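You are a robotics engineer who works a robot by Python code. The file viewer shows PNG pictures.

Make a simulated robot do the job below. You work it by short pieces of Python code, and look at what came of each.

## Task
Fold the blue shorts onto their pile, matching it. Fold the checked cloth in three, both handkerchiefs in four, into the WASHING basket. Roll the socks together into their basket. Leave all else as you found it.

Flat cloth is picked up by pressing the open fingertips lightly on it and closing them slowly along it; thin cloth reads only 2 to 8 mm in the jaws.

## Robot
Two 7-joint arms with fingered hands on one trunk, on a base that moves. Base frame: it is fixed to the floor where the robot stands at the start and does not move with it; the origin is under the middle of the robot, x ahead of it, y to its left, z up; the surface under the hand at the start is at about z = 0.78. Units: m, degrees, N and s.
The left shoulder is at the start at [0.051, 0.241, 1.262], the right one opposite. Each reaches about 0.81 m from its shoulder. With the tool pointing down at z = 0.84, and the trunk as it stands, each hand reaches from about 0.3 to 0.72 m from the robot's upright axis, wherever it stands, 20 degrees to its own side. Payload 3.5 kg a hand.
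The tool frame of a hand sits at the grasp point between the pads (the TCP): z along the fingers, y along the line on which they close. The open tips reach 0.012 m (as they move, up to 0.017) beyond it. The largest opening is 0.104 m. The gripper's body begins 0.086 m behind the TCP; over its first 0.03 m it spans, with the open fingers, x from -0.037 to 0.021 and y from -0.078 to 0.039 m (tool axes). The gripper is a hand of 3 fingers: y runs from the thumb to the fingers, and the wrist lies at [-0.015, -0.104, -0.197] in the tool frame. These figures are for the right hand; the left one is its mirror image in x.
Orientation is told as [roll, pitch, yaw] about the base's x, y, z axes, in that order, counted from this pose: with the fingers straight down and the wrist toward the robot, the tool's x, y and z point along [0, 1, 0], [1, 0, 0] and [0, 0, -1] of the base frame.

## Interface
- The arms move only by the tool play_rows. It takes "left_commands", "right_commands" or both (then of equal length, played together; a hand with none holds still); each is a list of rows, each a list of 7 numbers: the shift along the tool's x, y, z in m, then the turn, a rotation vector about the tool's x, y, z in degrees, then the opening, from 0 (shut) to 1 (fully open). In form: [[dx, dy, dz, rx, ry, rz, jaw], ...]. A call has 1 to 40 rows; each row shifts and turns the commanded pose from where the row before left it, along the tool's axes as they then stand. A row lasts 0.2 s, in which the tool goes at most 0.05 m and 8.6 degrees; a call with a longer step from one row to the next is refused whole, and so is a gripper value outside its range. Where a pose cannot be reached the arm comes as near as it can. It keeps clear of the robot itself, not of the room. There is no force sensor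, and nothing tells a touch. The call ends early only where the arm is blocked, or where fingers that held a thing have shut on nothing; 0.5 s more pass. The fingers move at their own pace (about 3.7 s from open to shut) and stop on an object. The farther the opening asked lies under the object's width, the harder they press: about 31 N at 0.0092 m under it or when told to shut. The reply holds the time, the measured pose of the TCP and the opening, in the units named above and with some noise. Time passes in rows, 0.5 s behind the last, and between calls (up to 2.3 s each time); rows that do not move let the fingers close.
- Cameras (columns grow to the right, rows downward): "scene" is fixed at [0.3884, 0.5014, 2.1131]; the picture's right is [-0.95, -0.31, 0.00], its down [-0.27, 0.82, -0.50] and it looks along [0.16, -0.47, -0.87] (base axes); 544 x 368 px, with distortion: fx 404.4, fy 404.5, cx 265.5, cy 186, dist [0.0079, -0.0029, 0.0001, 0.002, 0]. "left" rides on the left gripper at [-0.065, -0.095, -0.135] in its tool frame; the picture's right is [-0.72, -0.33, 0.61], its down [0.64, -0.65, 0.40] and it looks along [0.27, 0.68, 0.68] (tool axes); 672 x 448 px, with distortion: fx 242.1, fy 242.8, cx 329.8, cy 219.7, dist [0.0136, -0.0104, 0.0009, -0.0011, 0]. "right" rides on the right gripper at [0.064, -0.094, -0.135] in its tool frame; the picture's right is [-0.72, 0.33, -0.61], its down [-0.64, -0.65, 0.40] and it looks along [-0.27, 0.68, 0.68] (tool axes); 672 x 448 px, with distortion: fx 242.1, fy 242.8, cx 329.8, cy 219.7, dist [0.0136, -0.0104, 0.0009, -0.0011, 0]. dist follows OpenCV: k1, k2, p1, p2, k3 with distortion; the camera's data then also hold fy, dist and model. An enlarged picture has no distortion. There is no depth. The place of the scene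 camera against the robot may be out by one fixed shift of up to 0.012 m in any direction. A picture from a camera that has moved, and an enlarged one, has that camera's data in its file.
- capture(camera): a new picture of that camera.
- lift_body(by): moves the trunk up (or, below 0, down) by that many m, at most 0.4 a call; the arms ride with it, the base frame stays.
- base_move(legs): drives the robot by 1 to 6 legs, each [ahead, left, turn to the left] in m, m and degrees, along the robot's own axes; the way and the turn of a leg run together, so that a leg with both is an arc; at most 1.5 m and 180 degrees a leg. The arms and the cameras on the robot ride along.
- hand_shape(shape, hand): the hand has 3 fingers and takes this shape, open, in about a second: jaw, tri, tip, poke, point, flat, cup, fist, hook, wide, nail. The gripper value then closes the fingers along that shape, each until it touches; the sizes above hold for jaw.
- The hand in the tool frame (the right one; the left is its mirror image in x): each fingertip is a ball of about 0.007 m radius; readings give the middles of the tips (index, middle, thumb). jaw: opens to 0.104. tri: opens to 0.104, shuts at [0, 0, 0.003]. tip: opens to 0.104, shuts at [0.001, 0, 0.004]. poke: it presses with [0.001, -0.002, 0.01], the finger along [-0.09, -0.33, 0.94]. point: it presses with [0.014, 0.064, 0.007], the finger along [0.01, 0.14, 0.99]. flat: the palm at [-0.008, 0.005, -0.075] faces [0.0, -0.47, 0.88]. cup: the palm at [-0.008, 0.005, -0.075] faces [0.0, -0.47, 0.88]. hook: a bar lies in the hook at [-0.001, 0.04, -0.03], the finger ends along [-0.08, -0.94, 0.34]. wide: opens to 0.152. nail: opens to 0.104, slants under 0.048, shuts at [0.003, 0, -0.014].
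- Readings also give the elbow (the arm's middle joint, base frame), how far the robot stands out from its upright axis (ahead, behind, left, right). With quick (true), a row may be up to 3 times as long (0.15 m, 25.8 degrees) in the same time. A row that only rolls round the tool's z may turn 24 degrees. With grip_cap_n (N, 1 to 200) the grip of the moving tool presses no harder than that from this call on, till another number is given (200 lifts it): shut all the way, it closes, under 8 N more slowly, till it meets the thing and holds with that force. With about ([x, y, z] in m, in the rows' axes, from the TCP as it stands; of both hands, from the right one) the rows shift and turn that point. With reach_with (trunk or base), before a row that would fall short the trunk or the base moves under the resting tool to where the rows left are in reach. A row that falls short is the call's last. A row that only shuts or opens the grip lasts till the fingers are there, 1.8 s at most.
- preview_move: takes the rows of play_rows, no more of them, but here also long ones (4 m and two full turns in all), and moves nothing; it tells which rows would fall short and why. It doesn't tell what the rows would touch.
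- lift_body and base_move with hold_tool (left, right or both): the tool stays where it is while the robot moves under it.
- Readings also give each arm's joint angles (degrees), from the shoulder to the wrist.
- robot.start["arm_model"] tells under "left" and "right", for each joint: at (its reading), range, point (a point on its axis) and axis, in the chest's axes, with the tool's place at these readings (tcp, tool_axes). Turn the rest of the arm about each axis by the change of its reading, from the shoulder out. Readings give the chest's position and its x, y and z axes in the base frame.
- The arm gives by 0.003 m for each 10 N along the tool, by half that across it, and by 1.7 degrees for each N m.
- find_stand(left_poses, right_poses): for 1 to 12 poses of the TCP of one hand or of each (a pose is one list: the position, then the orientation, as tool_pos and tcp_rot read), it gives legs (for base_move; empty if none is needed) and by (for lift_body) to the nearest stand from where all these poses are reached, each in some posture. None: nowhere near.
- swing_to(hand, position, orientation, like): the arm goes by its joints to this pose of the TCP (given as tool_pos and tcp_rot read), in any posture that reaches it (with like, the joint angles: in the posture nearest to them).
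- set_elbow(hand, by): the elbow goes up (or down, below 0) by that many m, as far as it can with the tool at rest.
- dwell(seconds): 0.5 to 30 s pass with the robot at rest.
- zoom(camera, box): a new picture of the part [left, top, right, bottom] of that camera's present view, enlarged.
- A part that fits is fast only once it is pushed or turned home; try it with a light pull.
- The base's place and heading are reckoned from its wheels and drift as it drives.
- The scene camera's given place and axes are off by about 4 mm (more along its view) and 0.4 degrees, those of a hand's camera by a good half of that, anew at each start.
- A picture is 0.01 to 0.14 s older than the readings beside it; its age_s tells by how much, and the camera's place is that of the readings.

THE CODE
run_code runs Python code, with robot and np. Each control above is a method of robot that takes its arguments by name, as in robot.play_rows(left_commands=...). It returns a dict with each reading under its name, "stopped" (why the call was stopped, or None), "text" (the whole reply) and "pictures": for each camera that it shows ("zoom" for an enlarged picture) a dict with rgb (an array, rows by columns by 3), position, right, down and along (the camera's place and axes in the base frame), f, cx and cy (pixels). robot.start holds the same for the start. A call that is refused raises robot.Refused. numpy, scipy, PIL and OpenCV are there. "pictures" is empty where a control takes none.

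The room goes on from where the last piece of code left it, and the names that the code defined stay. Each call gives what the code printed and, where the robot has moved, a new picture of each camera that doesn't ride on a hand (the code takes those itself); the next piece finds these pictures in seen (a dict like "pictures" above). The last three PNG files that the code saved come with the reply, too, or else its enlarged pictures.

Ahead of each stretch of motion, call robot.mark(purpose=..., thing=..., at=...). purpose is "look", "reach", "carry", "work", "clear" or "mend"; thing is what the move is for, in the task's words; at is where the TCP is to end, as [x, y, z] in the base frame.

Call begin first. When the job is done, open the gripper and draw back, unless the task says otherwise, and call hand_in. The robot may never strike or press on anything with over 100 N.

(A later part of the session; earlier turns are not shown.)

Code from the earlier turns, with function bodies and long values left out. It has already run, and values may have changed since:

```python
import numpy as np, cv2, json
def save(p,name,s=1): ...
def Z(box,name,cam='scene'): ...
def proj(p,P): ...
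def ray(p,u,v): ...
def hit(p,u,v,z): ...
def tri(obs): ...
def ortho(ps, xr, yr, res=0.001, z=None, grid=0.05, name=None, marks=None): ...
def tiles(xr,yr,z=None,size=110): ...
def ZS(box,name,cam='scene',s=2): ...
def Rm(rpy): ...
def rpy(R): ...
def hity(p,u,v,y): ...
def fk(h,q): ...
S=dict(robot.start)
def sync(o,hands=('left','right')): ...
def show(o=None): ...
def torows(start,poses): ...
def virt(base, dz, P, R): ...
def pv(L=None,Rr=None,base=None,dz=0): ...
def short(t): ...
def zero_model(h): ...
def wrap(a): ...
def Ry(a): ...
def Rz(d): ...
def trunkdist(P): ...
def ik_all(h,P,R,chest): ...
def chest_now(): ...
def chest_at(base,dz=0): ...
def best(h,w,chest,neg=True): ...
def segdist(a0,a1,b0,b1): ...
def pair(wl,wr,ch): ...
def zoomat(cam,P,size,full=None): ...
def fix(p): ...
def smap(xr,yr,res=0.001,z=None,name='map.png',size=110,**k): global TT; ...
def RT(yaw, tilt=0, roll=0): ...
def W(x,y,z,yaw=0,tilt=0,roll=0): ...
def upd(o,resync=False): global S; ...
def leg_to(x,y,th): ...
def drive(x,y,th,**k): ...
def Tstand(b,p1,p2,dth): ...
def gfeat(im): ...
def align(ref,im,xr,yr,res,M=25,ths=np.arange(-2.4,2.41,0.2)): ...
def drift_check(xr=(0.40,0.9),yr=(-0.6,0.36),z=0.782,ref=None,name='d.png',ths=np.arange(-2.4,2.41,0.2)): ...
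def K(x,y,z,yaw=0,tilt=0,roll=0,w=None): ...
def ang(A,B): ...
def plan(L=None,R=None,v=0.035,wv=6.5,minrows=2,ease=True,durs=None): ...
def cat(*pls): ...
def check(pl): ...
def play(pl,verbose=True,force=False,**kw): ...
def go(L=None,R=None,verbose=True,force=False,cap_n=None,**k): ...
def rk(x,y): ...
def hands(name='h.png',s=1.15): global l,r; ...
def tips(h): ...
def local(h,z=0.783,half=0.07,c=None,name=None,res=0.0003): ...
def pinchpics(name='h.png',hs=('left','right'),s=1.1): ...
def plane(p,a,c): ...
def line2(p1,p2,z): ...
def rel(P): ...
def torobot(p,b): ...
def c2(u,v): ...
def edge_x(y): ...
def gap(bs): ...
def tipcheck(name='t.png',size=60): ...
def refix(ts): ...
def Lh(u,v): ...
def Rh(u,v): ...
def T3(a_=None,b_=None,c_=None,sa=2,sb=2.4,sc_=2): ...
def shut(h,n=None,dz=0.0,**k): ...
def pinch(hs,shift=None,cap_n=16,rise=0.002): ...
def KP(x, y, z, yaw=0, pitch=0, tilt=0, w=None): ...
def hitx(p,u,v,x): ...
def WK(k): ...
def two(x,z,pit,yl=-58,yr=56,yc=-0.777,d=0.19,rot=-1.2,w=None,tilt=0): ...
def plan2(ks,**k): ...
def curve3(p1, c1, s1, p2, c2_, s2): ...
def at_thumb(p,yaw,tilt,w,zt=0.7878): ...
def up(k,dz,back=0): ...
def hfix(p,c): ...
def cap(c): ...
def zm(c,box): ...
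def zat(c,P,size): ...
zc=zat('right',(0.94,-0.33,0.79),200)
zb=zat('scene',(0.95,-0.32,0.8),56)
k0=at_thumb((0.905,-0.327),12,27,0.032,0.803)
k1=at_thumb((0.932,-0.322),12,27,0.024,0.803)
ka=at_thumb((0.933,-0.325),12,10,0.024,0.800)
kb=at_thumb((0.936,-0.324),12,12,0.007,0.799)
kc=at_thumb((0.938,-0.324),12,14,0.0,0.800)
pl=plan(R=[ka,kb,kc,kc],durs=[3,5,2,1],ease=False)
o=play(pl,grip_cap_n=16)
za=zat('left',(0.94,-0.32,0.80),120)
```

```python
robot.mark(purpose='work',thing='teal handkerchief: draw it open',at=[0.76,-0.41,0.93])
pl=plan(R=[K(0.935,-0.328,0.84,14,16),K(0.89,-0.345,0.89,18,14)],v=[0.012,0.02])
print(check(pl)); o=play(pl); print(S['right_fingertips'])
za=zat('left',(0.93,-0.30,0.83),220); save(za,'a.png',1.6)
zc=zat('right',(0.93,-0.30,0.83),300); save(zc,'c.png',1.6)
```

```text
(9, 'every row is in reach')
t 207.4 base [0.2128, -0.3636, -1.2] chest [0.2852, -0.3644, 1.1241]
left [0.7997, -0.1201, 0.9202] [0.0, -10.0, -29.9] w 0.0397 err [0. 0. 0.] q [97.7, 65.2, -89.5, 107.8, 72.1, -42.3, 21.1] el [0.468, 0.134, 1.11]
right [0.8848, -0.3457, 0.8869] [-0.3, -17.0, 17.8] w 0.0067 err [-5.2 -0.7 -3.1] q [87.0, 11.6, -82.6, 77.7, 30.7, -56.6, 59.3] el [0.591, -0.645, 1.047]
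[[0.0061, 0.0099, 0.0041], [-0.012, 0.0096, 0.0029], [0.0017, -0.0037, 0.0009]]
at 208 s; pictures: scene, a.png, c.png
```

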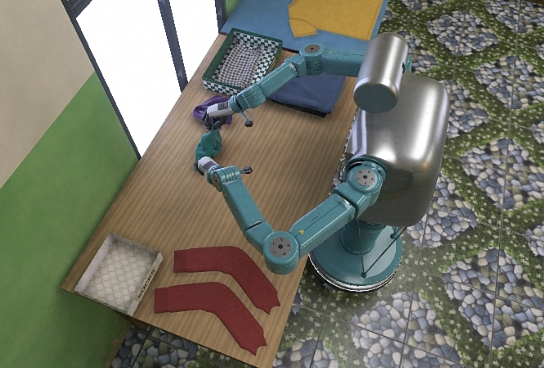

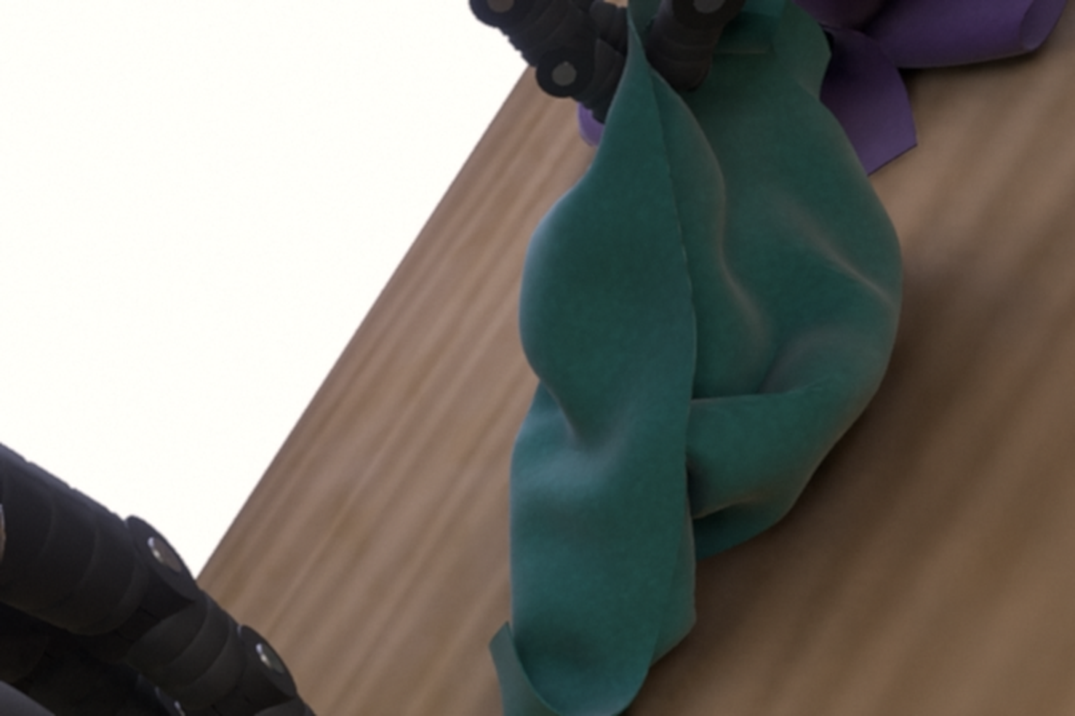

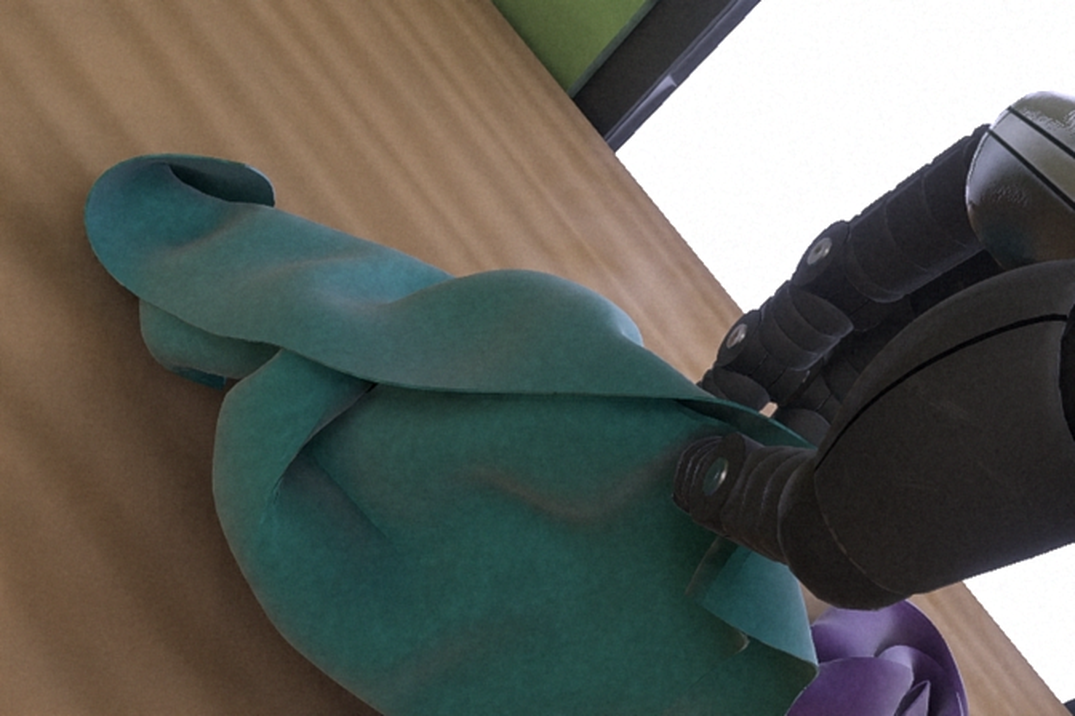

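```python
sync(S,('right',))
pl=plan(R=[K(0.83,-0.345,1.0,20,22),K(0.80,-0.33,1.13,22,35)],v=0.028)
print(check(pl)); o=play(pl); print(S['right_fingertips'])
hands()
zb=zat('scene',(0.8,-0.33,1.0),110); save(zb,'b.png',2.2)
```

```text
(11, 'every row is in reach')
t 210.4 base [0.2128, -0.3637, -1.2] chest [0.2857, -0.3645, 1.1227]
left [0.7998, -0.1203, 0.92] [0.0, -10.0, -29.9] w 0.0397 err [ 0.1 -0.2 -0.2] q [97.9, 65.3, -89.4, 108.0, 72.2, -42.6, 21.1] el [0.468, 0.134, 1.109]
right [0.7999, -0.3301, 1.13] [-0.4, -34.8, 22.3] w 0.0067 err [-0.1 -0.1  0. ] q [104.4, 18.4, -70.9, 107.7, 33.6, -75.9, 64.9] el [0.592, -0.681, 1.142]
[[0.0061, 0.0099, 0.0041], [-0.012, 0.0096, 0.0029], [0.0017, -0.0037, 0.0009]]
at 211 s; pictures: scene, h.png, b.png
```

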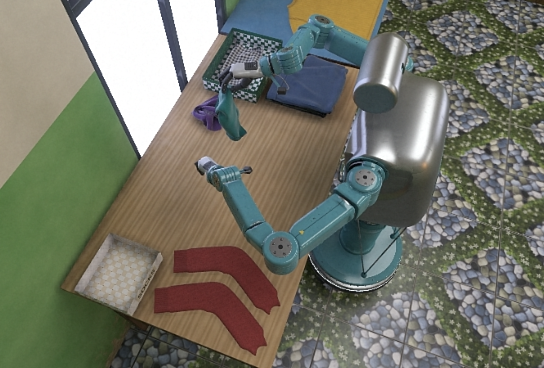

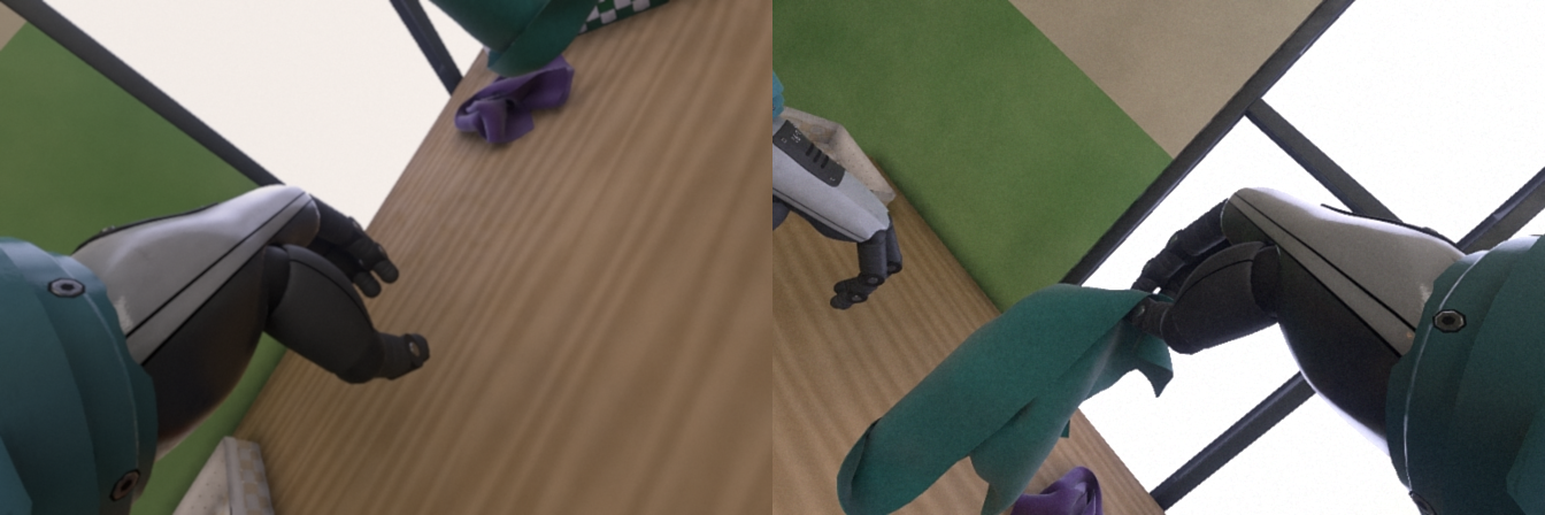

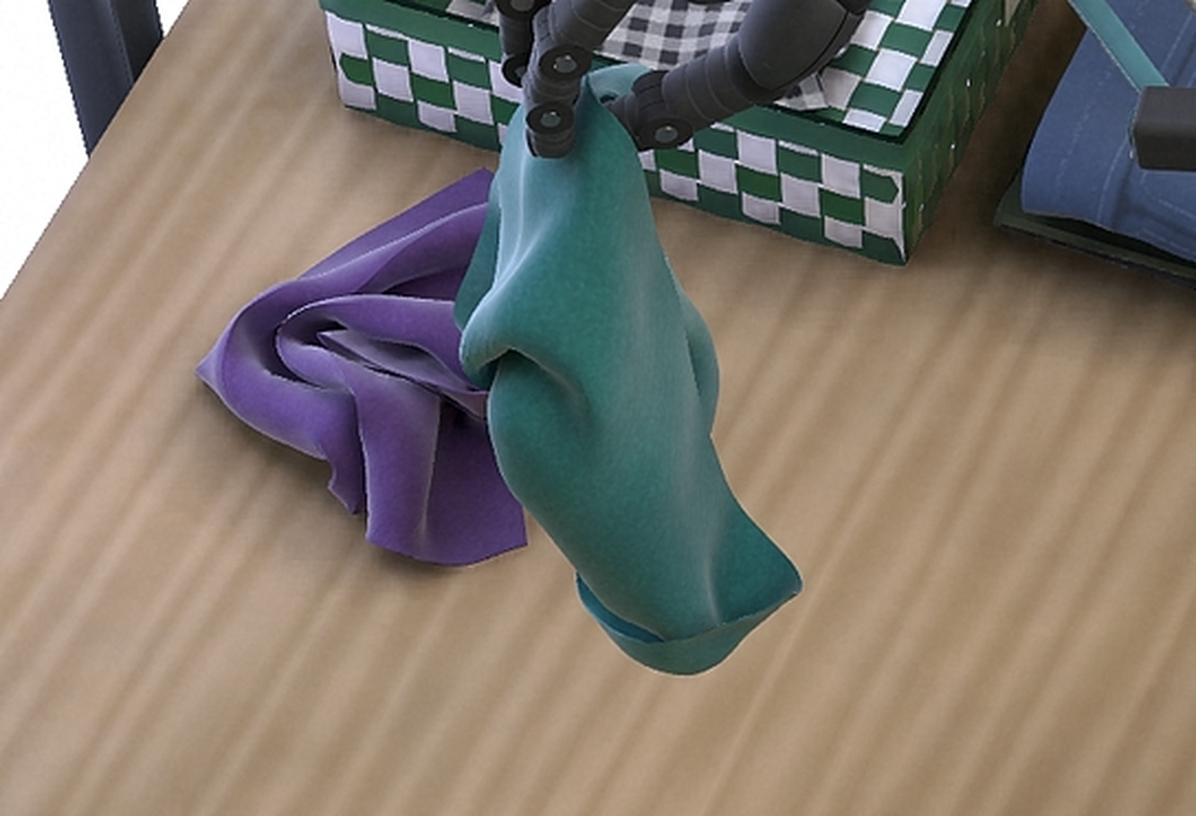

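```python
zc=zm('right',[30,230,370,448]); save(zc,'c.png',2)
za=zm('left',[365,0,535,90]); save(za,'a.png',1.6)
```

```text
at 211 s; pictures: c.png, a.png
```

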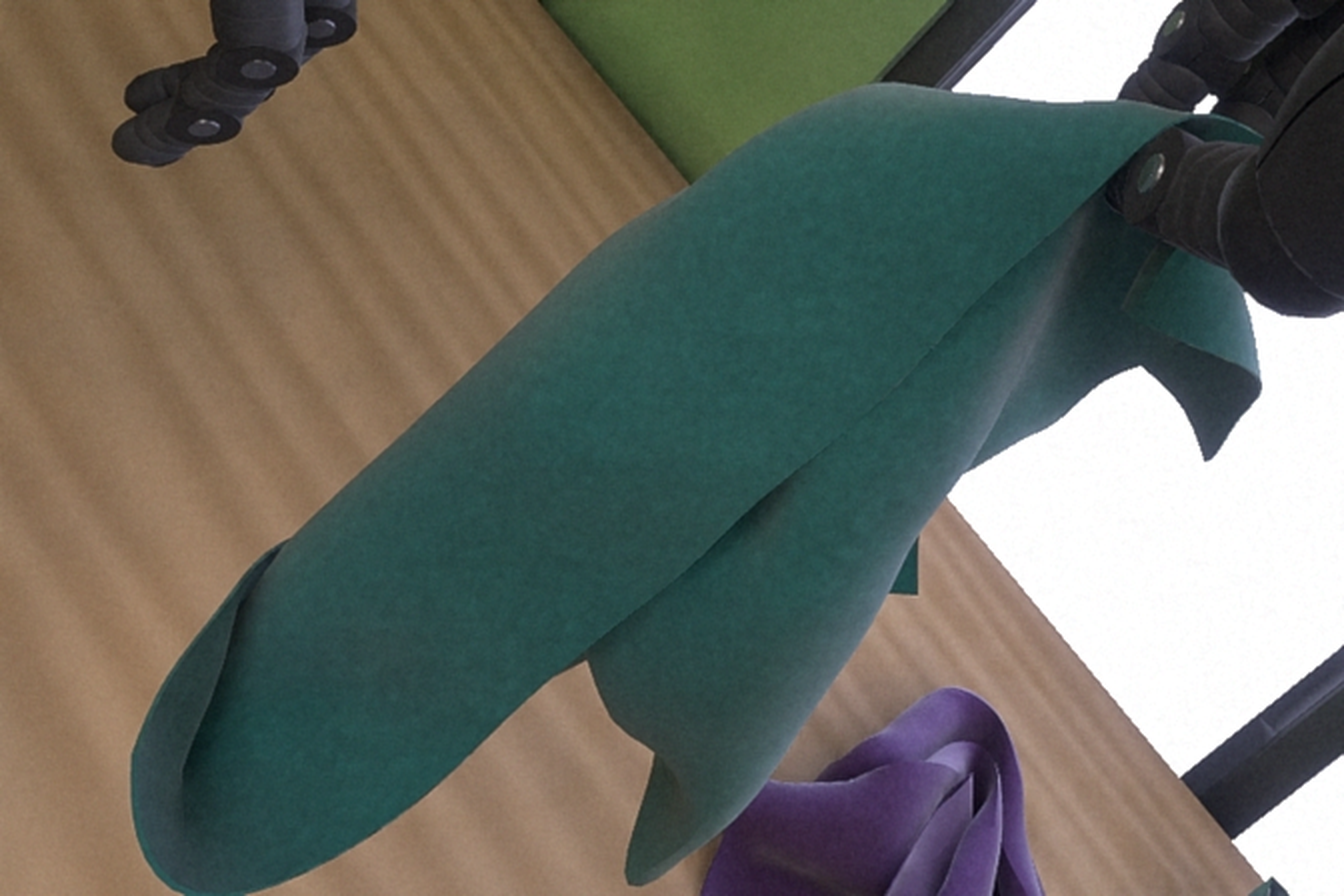

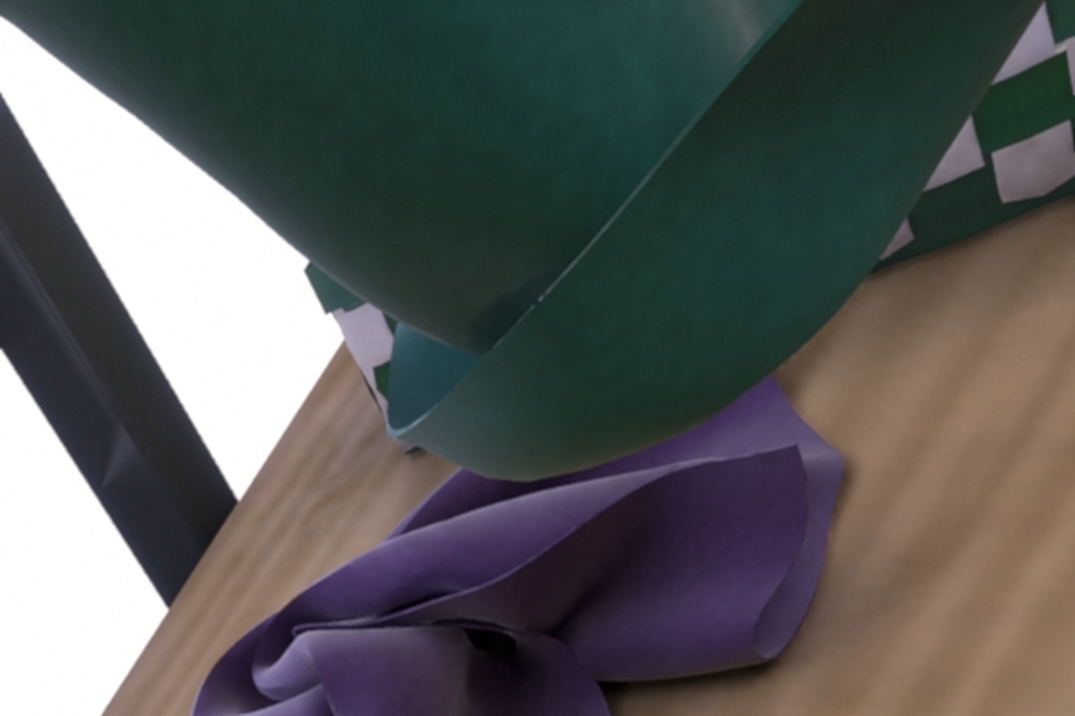

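```python
show()
hands()
zb=zat('scene',np.array([0.80,-0.30,1.02]),0.45); save(zb,'zb.png',2)
s=cap('scene'); save(s,'s.png',2)
import inspect
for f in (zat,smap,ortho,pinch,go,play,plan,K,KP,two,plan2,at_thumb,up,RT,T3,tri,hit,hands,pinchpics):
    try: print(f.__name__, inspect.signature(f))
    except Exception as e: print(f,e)
```

```text
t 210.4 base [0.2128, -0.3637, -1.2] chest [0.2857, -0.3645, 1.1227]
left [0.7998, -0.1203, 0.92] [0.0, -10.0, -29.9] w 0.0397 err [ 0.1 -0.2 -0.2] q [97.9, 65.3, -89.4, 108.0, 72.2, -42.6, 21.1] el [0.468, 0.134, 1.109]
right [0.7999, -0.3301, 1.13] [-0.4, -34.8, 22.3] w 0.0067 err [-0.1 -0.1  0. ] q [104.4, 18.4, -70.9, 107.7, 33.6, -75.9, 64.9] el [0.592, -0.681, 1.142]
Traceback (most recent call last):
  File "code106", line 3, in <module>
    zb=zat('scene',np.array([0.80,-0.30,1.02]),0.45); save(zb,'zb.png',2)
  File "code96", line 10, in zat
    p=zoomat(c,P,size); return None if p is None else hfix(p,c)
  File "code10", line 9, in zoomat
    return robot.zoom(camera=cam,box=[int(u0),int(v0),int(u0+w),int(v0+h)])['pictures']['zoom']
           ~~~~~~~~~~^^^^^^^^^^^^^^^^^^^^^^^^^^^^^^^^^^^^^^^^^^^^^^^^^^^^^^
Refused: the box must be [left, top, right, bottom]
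at 211 s; pictures: h.png
```

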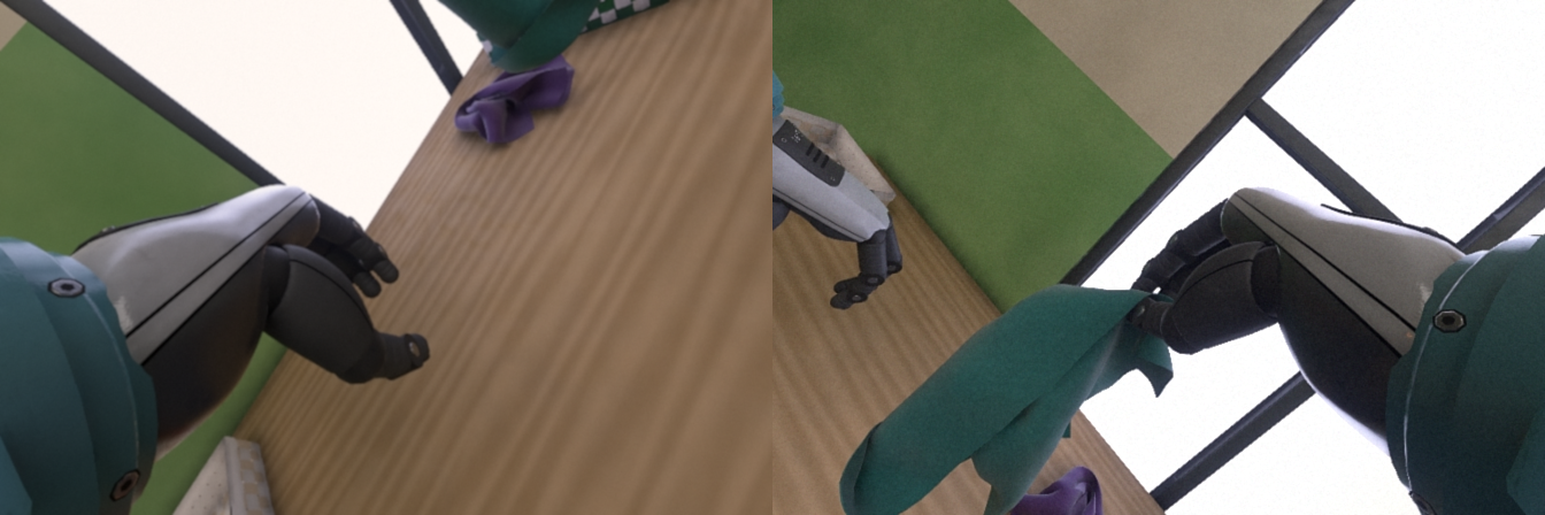

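```python
import inspect
zb=zat('scene',np.array([0.80,-0.30,1.02]),130); save(zb,'zb.png',2)
s=cap('scene'); save(s,'s.png',2)
zc=zm('right',[0,200,400,448]); save(zc,'zc.png',2)
```

```text
at 211 s; pictures: zb.png, s.png, zc.png
```

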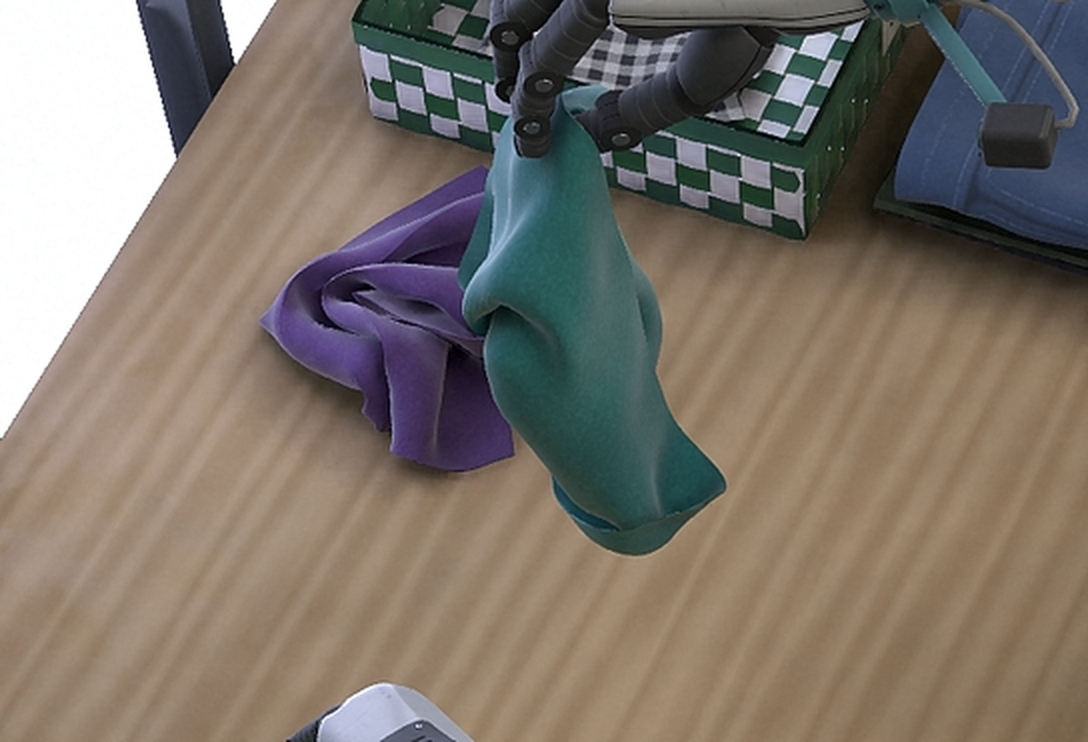

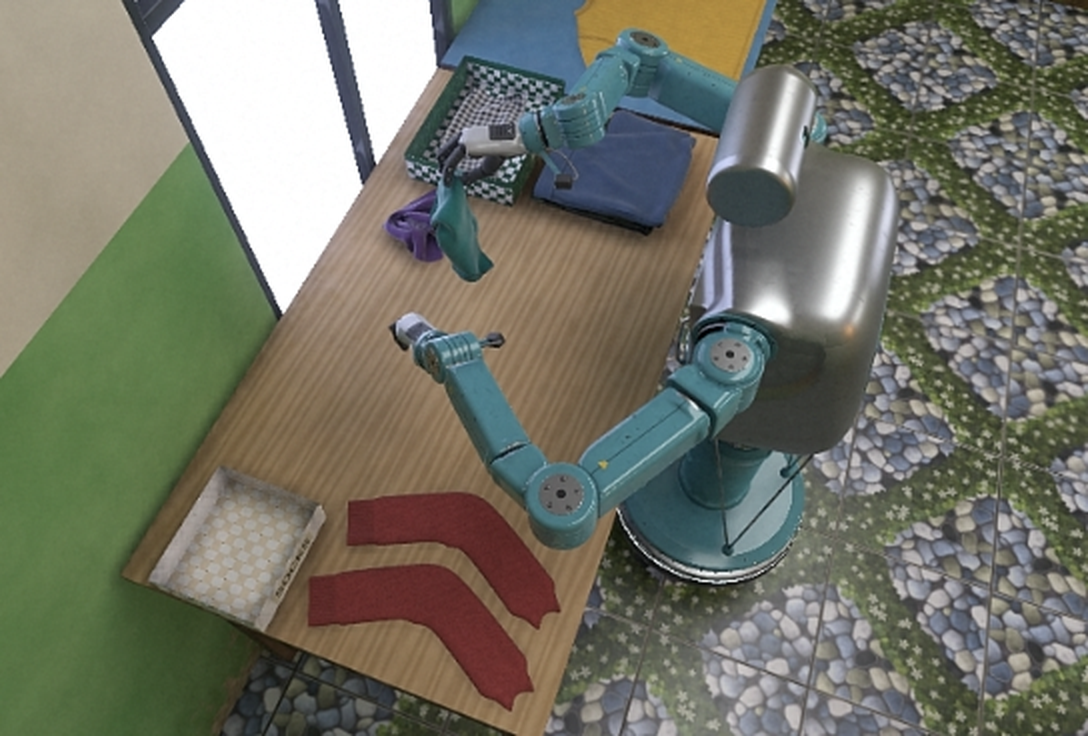

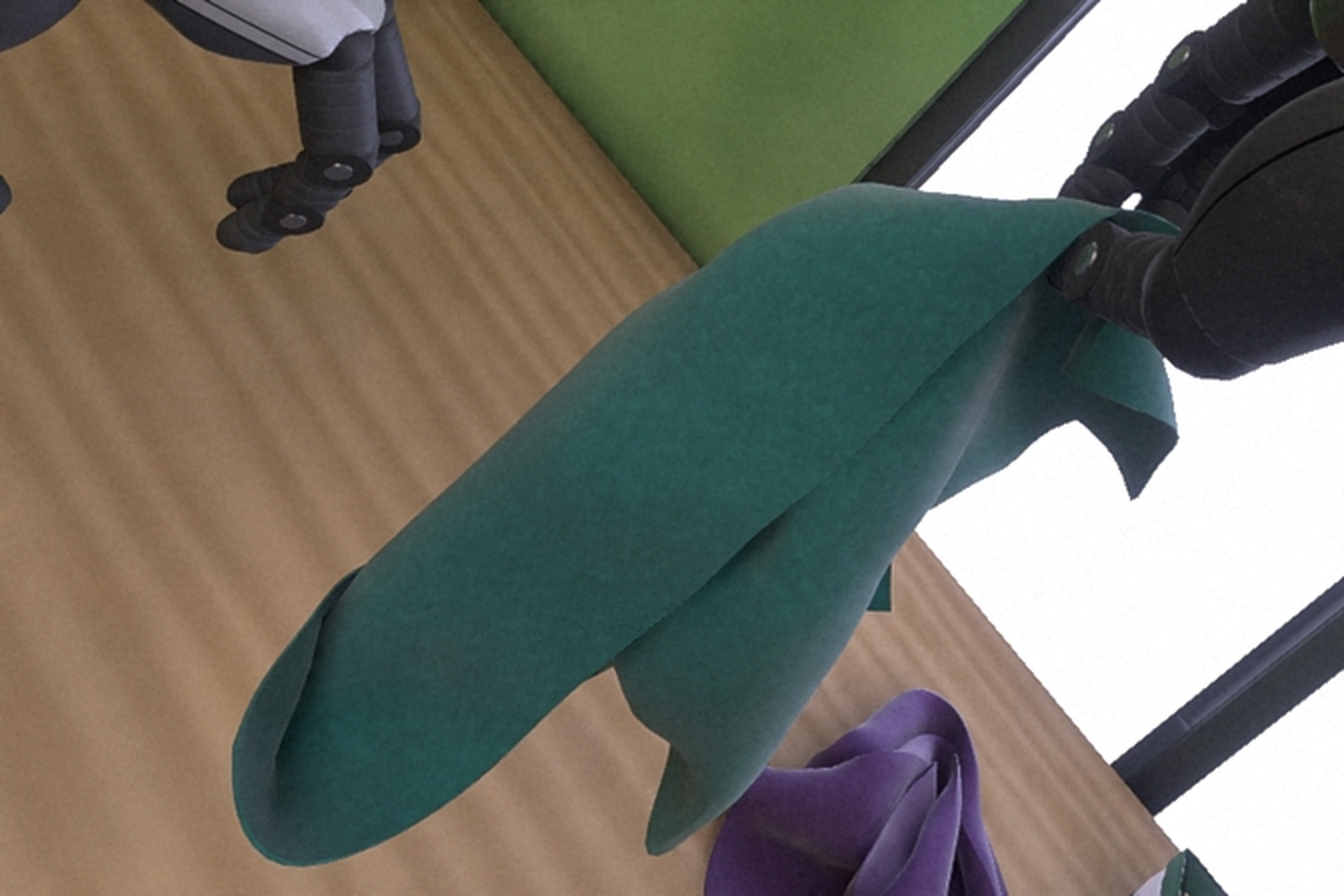

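```python
zb=zat('scene',np.array([0.78,-0.28,0.95]),50); save(zb,'zb.png',2)
zc=zm('right',[40,340,202,448]); save(zc,'zc.png',1.6)
za=zm('left',[380,0,545,110]); save(za,'za.png',1.6)
for p in (za,zb,zc): print(p['position'],p['along'],p['f'])
```

```text
[ 0.6681 -0.1156  1.0384] [ 0.8195 -0.1641 -0.5491] 966.0
[0.3853 0.4988 2.1131] [ 0.16   -0.4709 -0.8675] 4398.3
[ 0.6317 -0.327   1.1859] [ 0.9805  0.1061 -0.1657] 954.6
at 211 s; pictures: zb.png, zc.png, za.png
```

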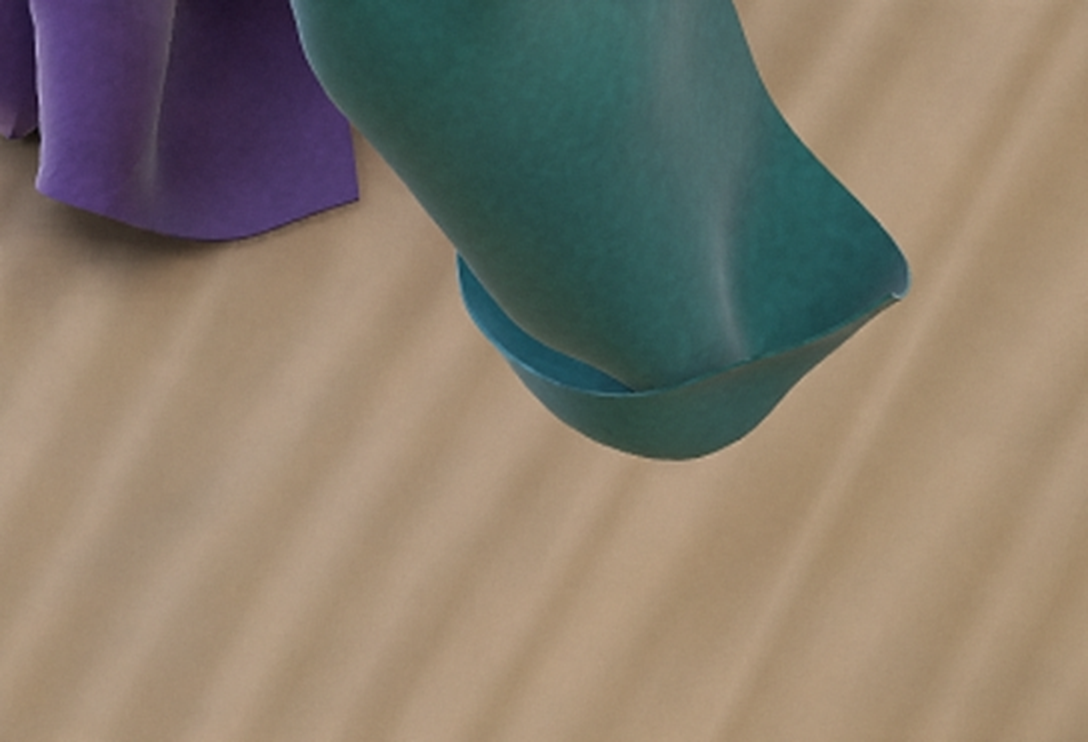

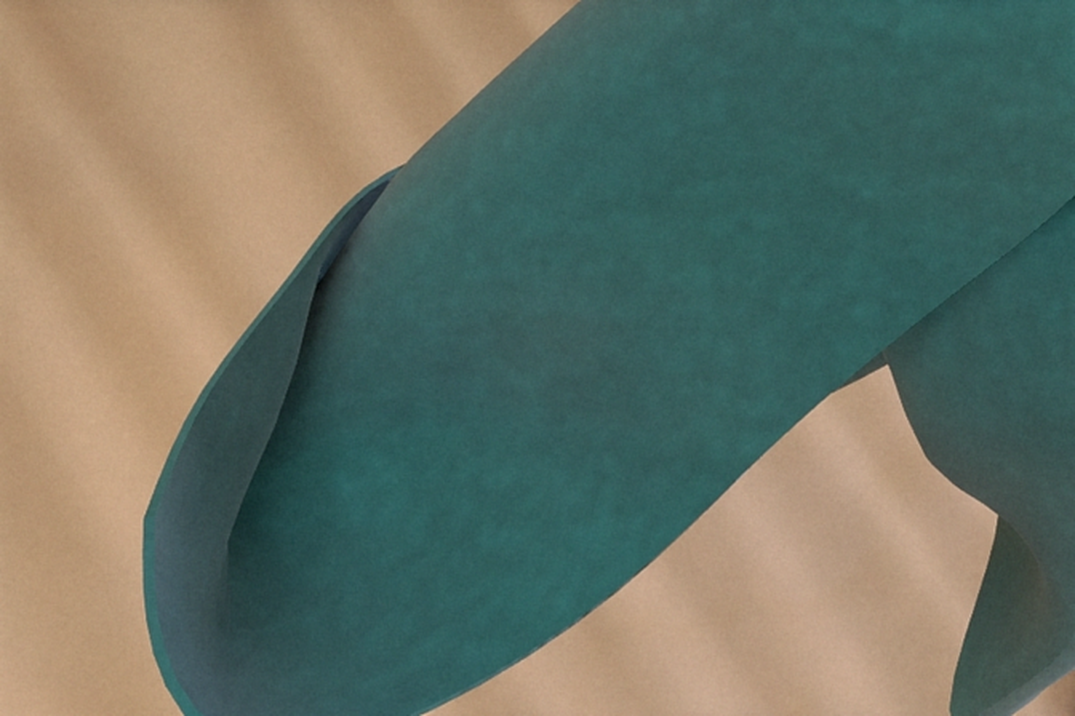

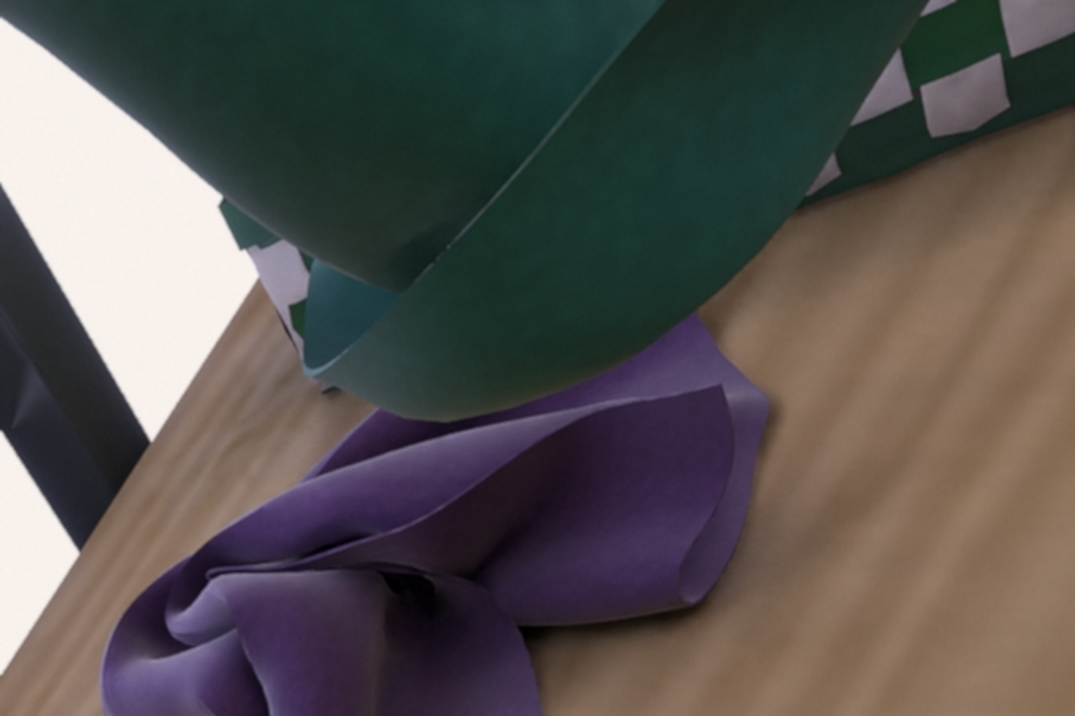

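```python
zc=zm('right',[0,300,222,448]); 
from PIL import Image, ImageDraw
def epi(pa,uv,sa,pb,sb,name,zs=np.arange(0.88,1.16,0.01),extra=None):
    im=Image.fromarray(pb['rgb']).resize((int(pb['rgb'].shape[1]*sb),int(pb['rgb'].shape[0]*sb)),Image.LANCZOS)
    d=ImageDraw.Draw(im)
    cols=['red','yellow','cyan','magenta','white','orange','lime']
    for i,(u,v) in enumerate(uv):
        for z in zs:
            P=hit(pa,u/sa,v/sa,z); q=np.array(proj(pb,P)).ravel()[:2]*sb
            d.ellipse([q[0]-2,q[1]-2,q[0]+2,q[1]+2],fill=cols[i%7])
            if abs(round(z*100)%2)<0.5: d.text((q[0]+4,q[1]),'%.2f'%z,fill=cols[i%7])
    im.save(name)
epi(zb,[(900,297),(745,360),(635,392),(500,355),(458,255),(870,205)],2,zc,2,'e.png')
```

```text
at 211 s; pictures: e.png
```

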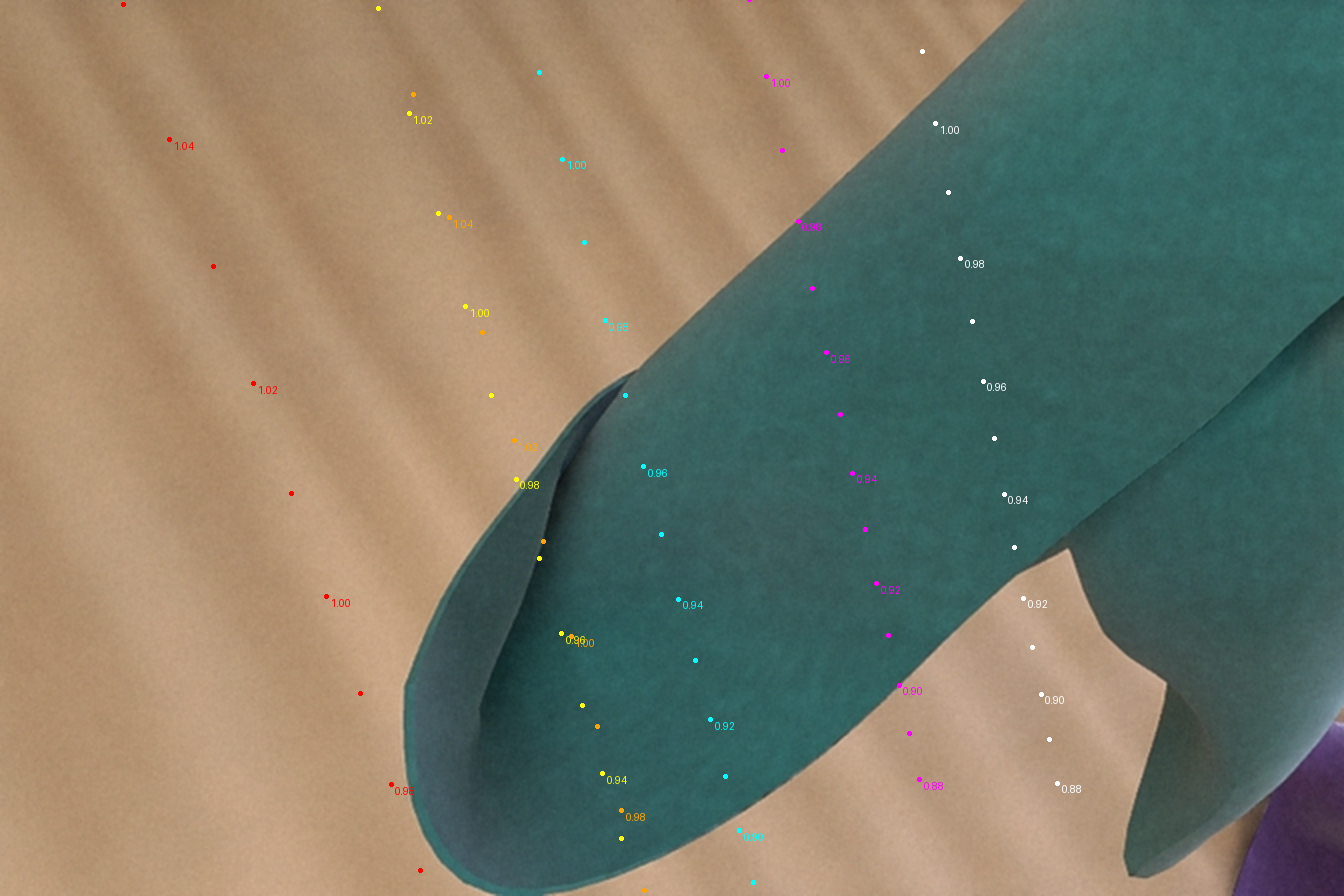

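```python
robot.mark(purpose='reach',thing='teal handkerchief: second corner',at=[0.78,-0.12,0.98])
pl=plan(L=[K(0.78,-0.12,0.98,-62,28,w=0.04)],R=[K(0.78,-0.33,1.13,88,35)])
print(check(pl))
play(pl)
hands()
zb=zat('scene',np.array([0.78,-0.32,1.02]),120); save(zb,'zb.png',2)
```

```text
(12, 'every row is in reach')
t 213.8 base [0.2128, -0.3637, -1.2] chest [0.2851, -0.3645, 1.1239]
left [0.7799, -0.1204, 0.9803] [0.0, -27.9, -62.2] w 0.0397 err [-0.1 -0.4  0.3] q [85.3, 69.6, -71.6, 95.2, 133.6, -45.3, -56.2] el [0.445, 0.146, 1.092]
right [0.7805, -0.33, 1.1302] [0.3, -34.9, 88.0] w 0.0067 err [0.5 0.  0.2] q [95.3, 17.5, -53.7, 69.7, 118.1, -64.0, -42.5] el [0.592, -0.68, 1.1039]
at 214 s; pictures: scene, h.png, zb.png
```

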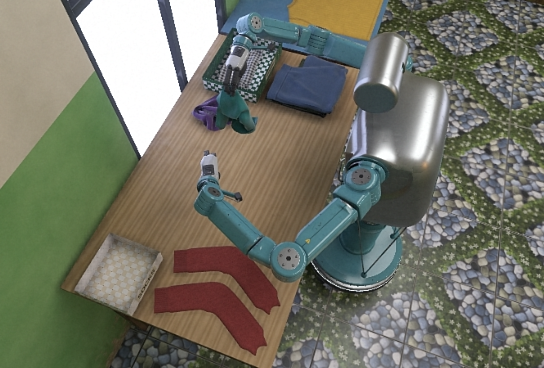

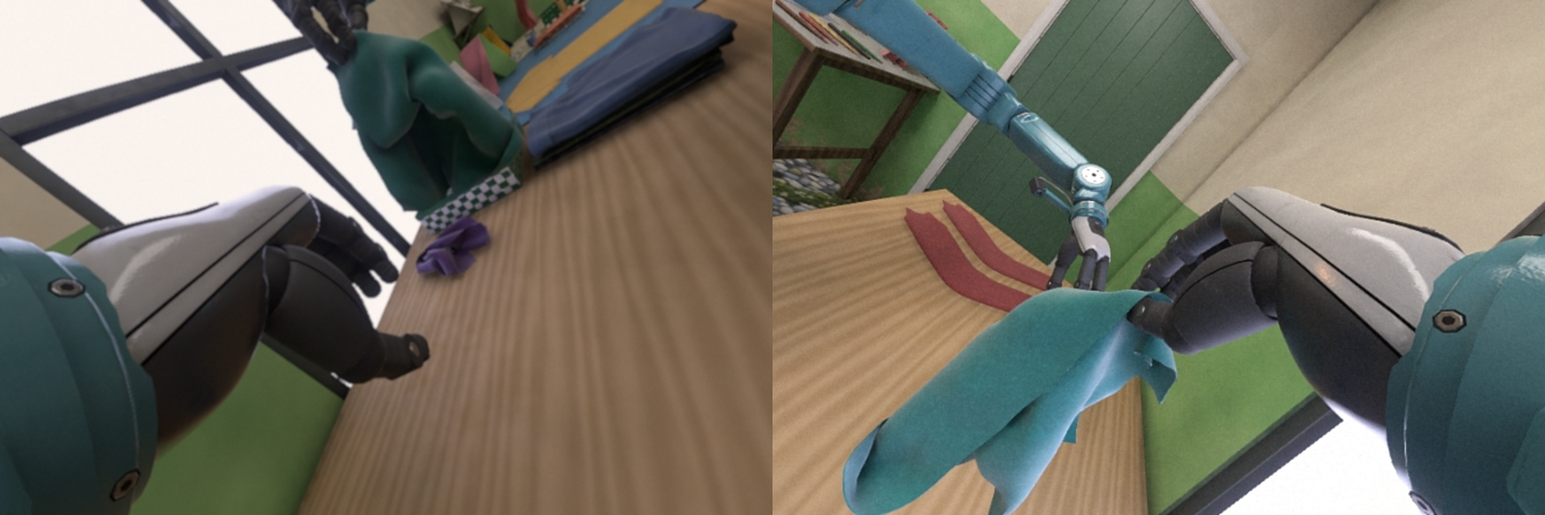

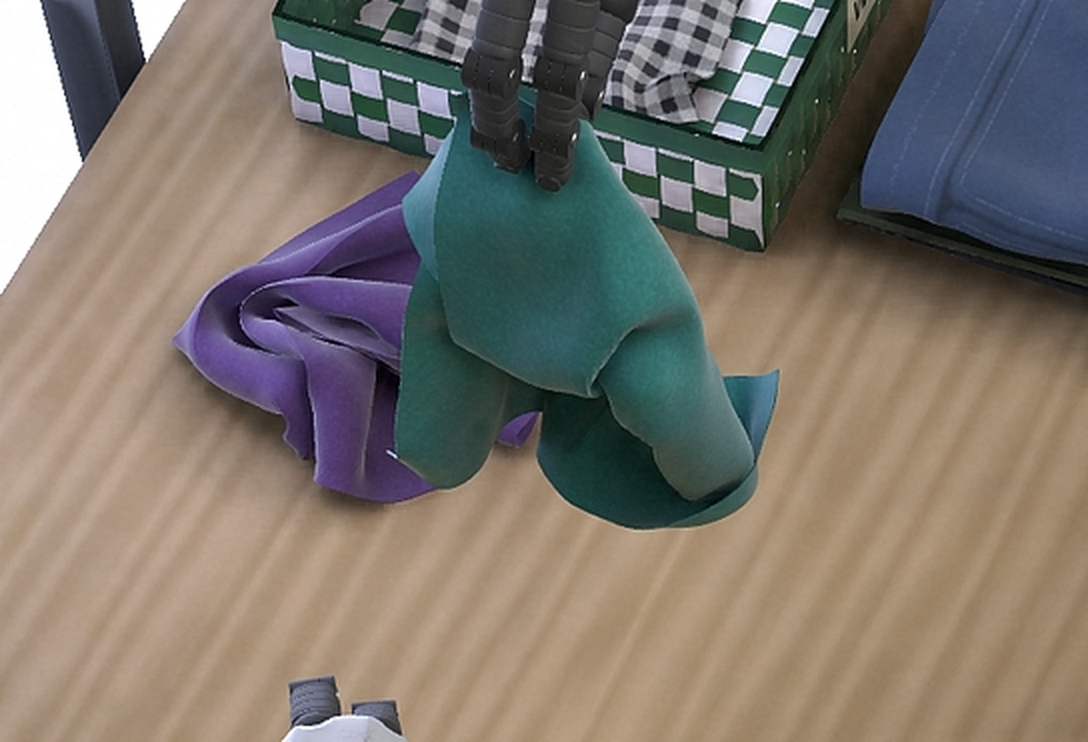

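```python
za=zm('left',[220,10,505,200]); save(za,'za.png',2)
zb=zat('scene',np.array([0.77,-0.33,1.03]),80); save(zb,'zb.png',2.4)
zc=zm('right',[20,220,362,448]); save(zc,'zc.png',2)
```

```text
at 214 s; pictures: za.png, zb.png, zc.png
```

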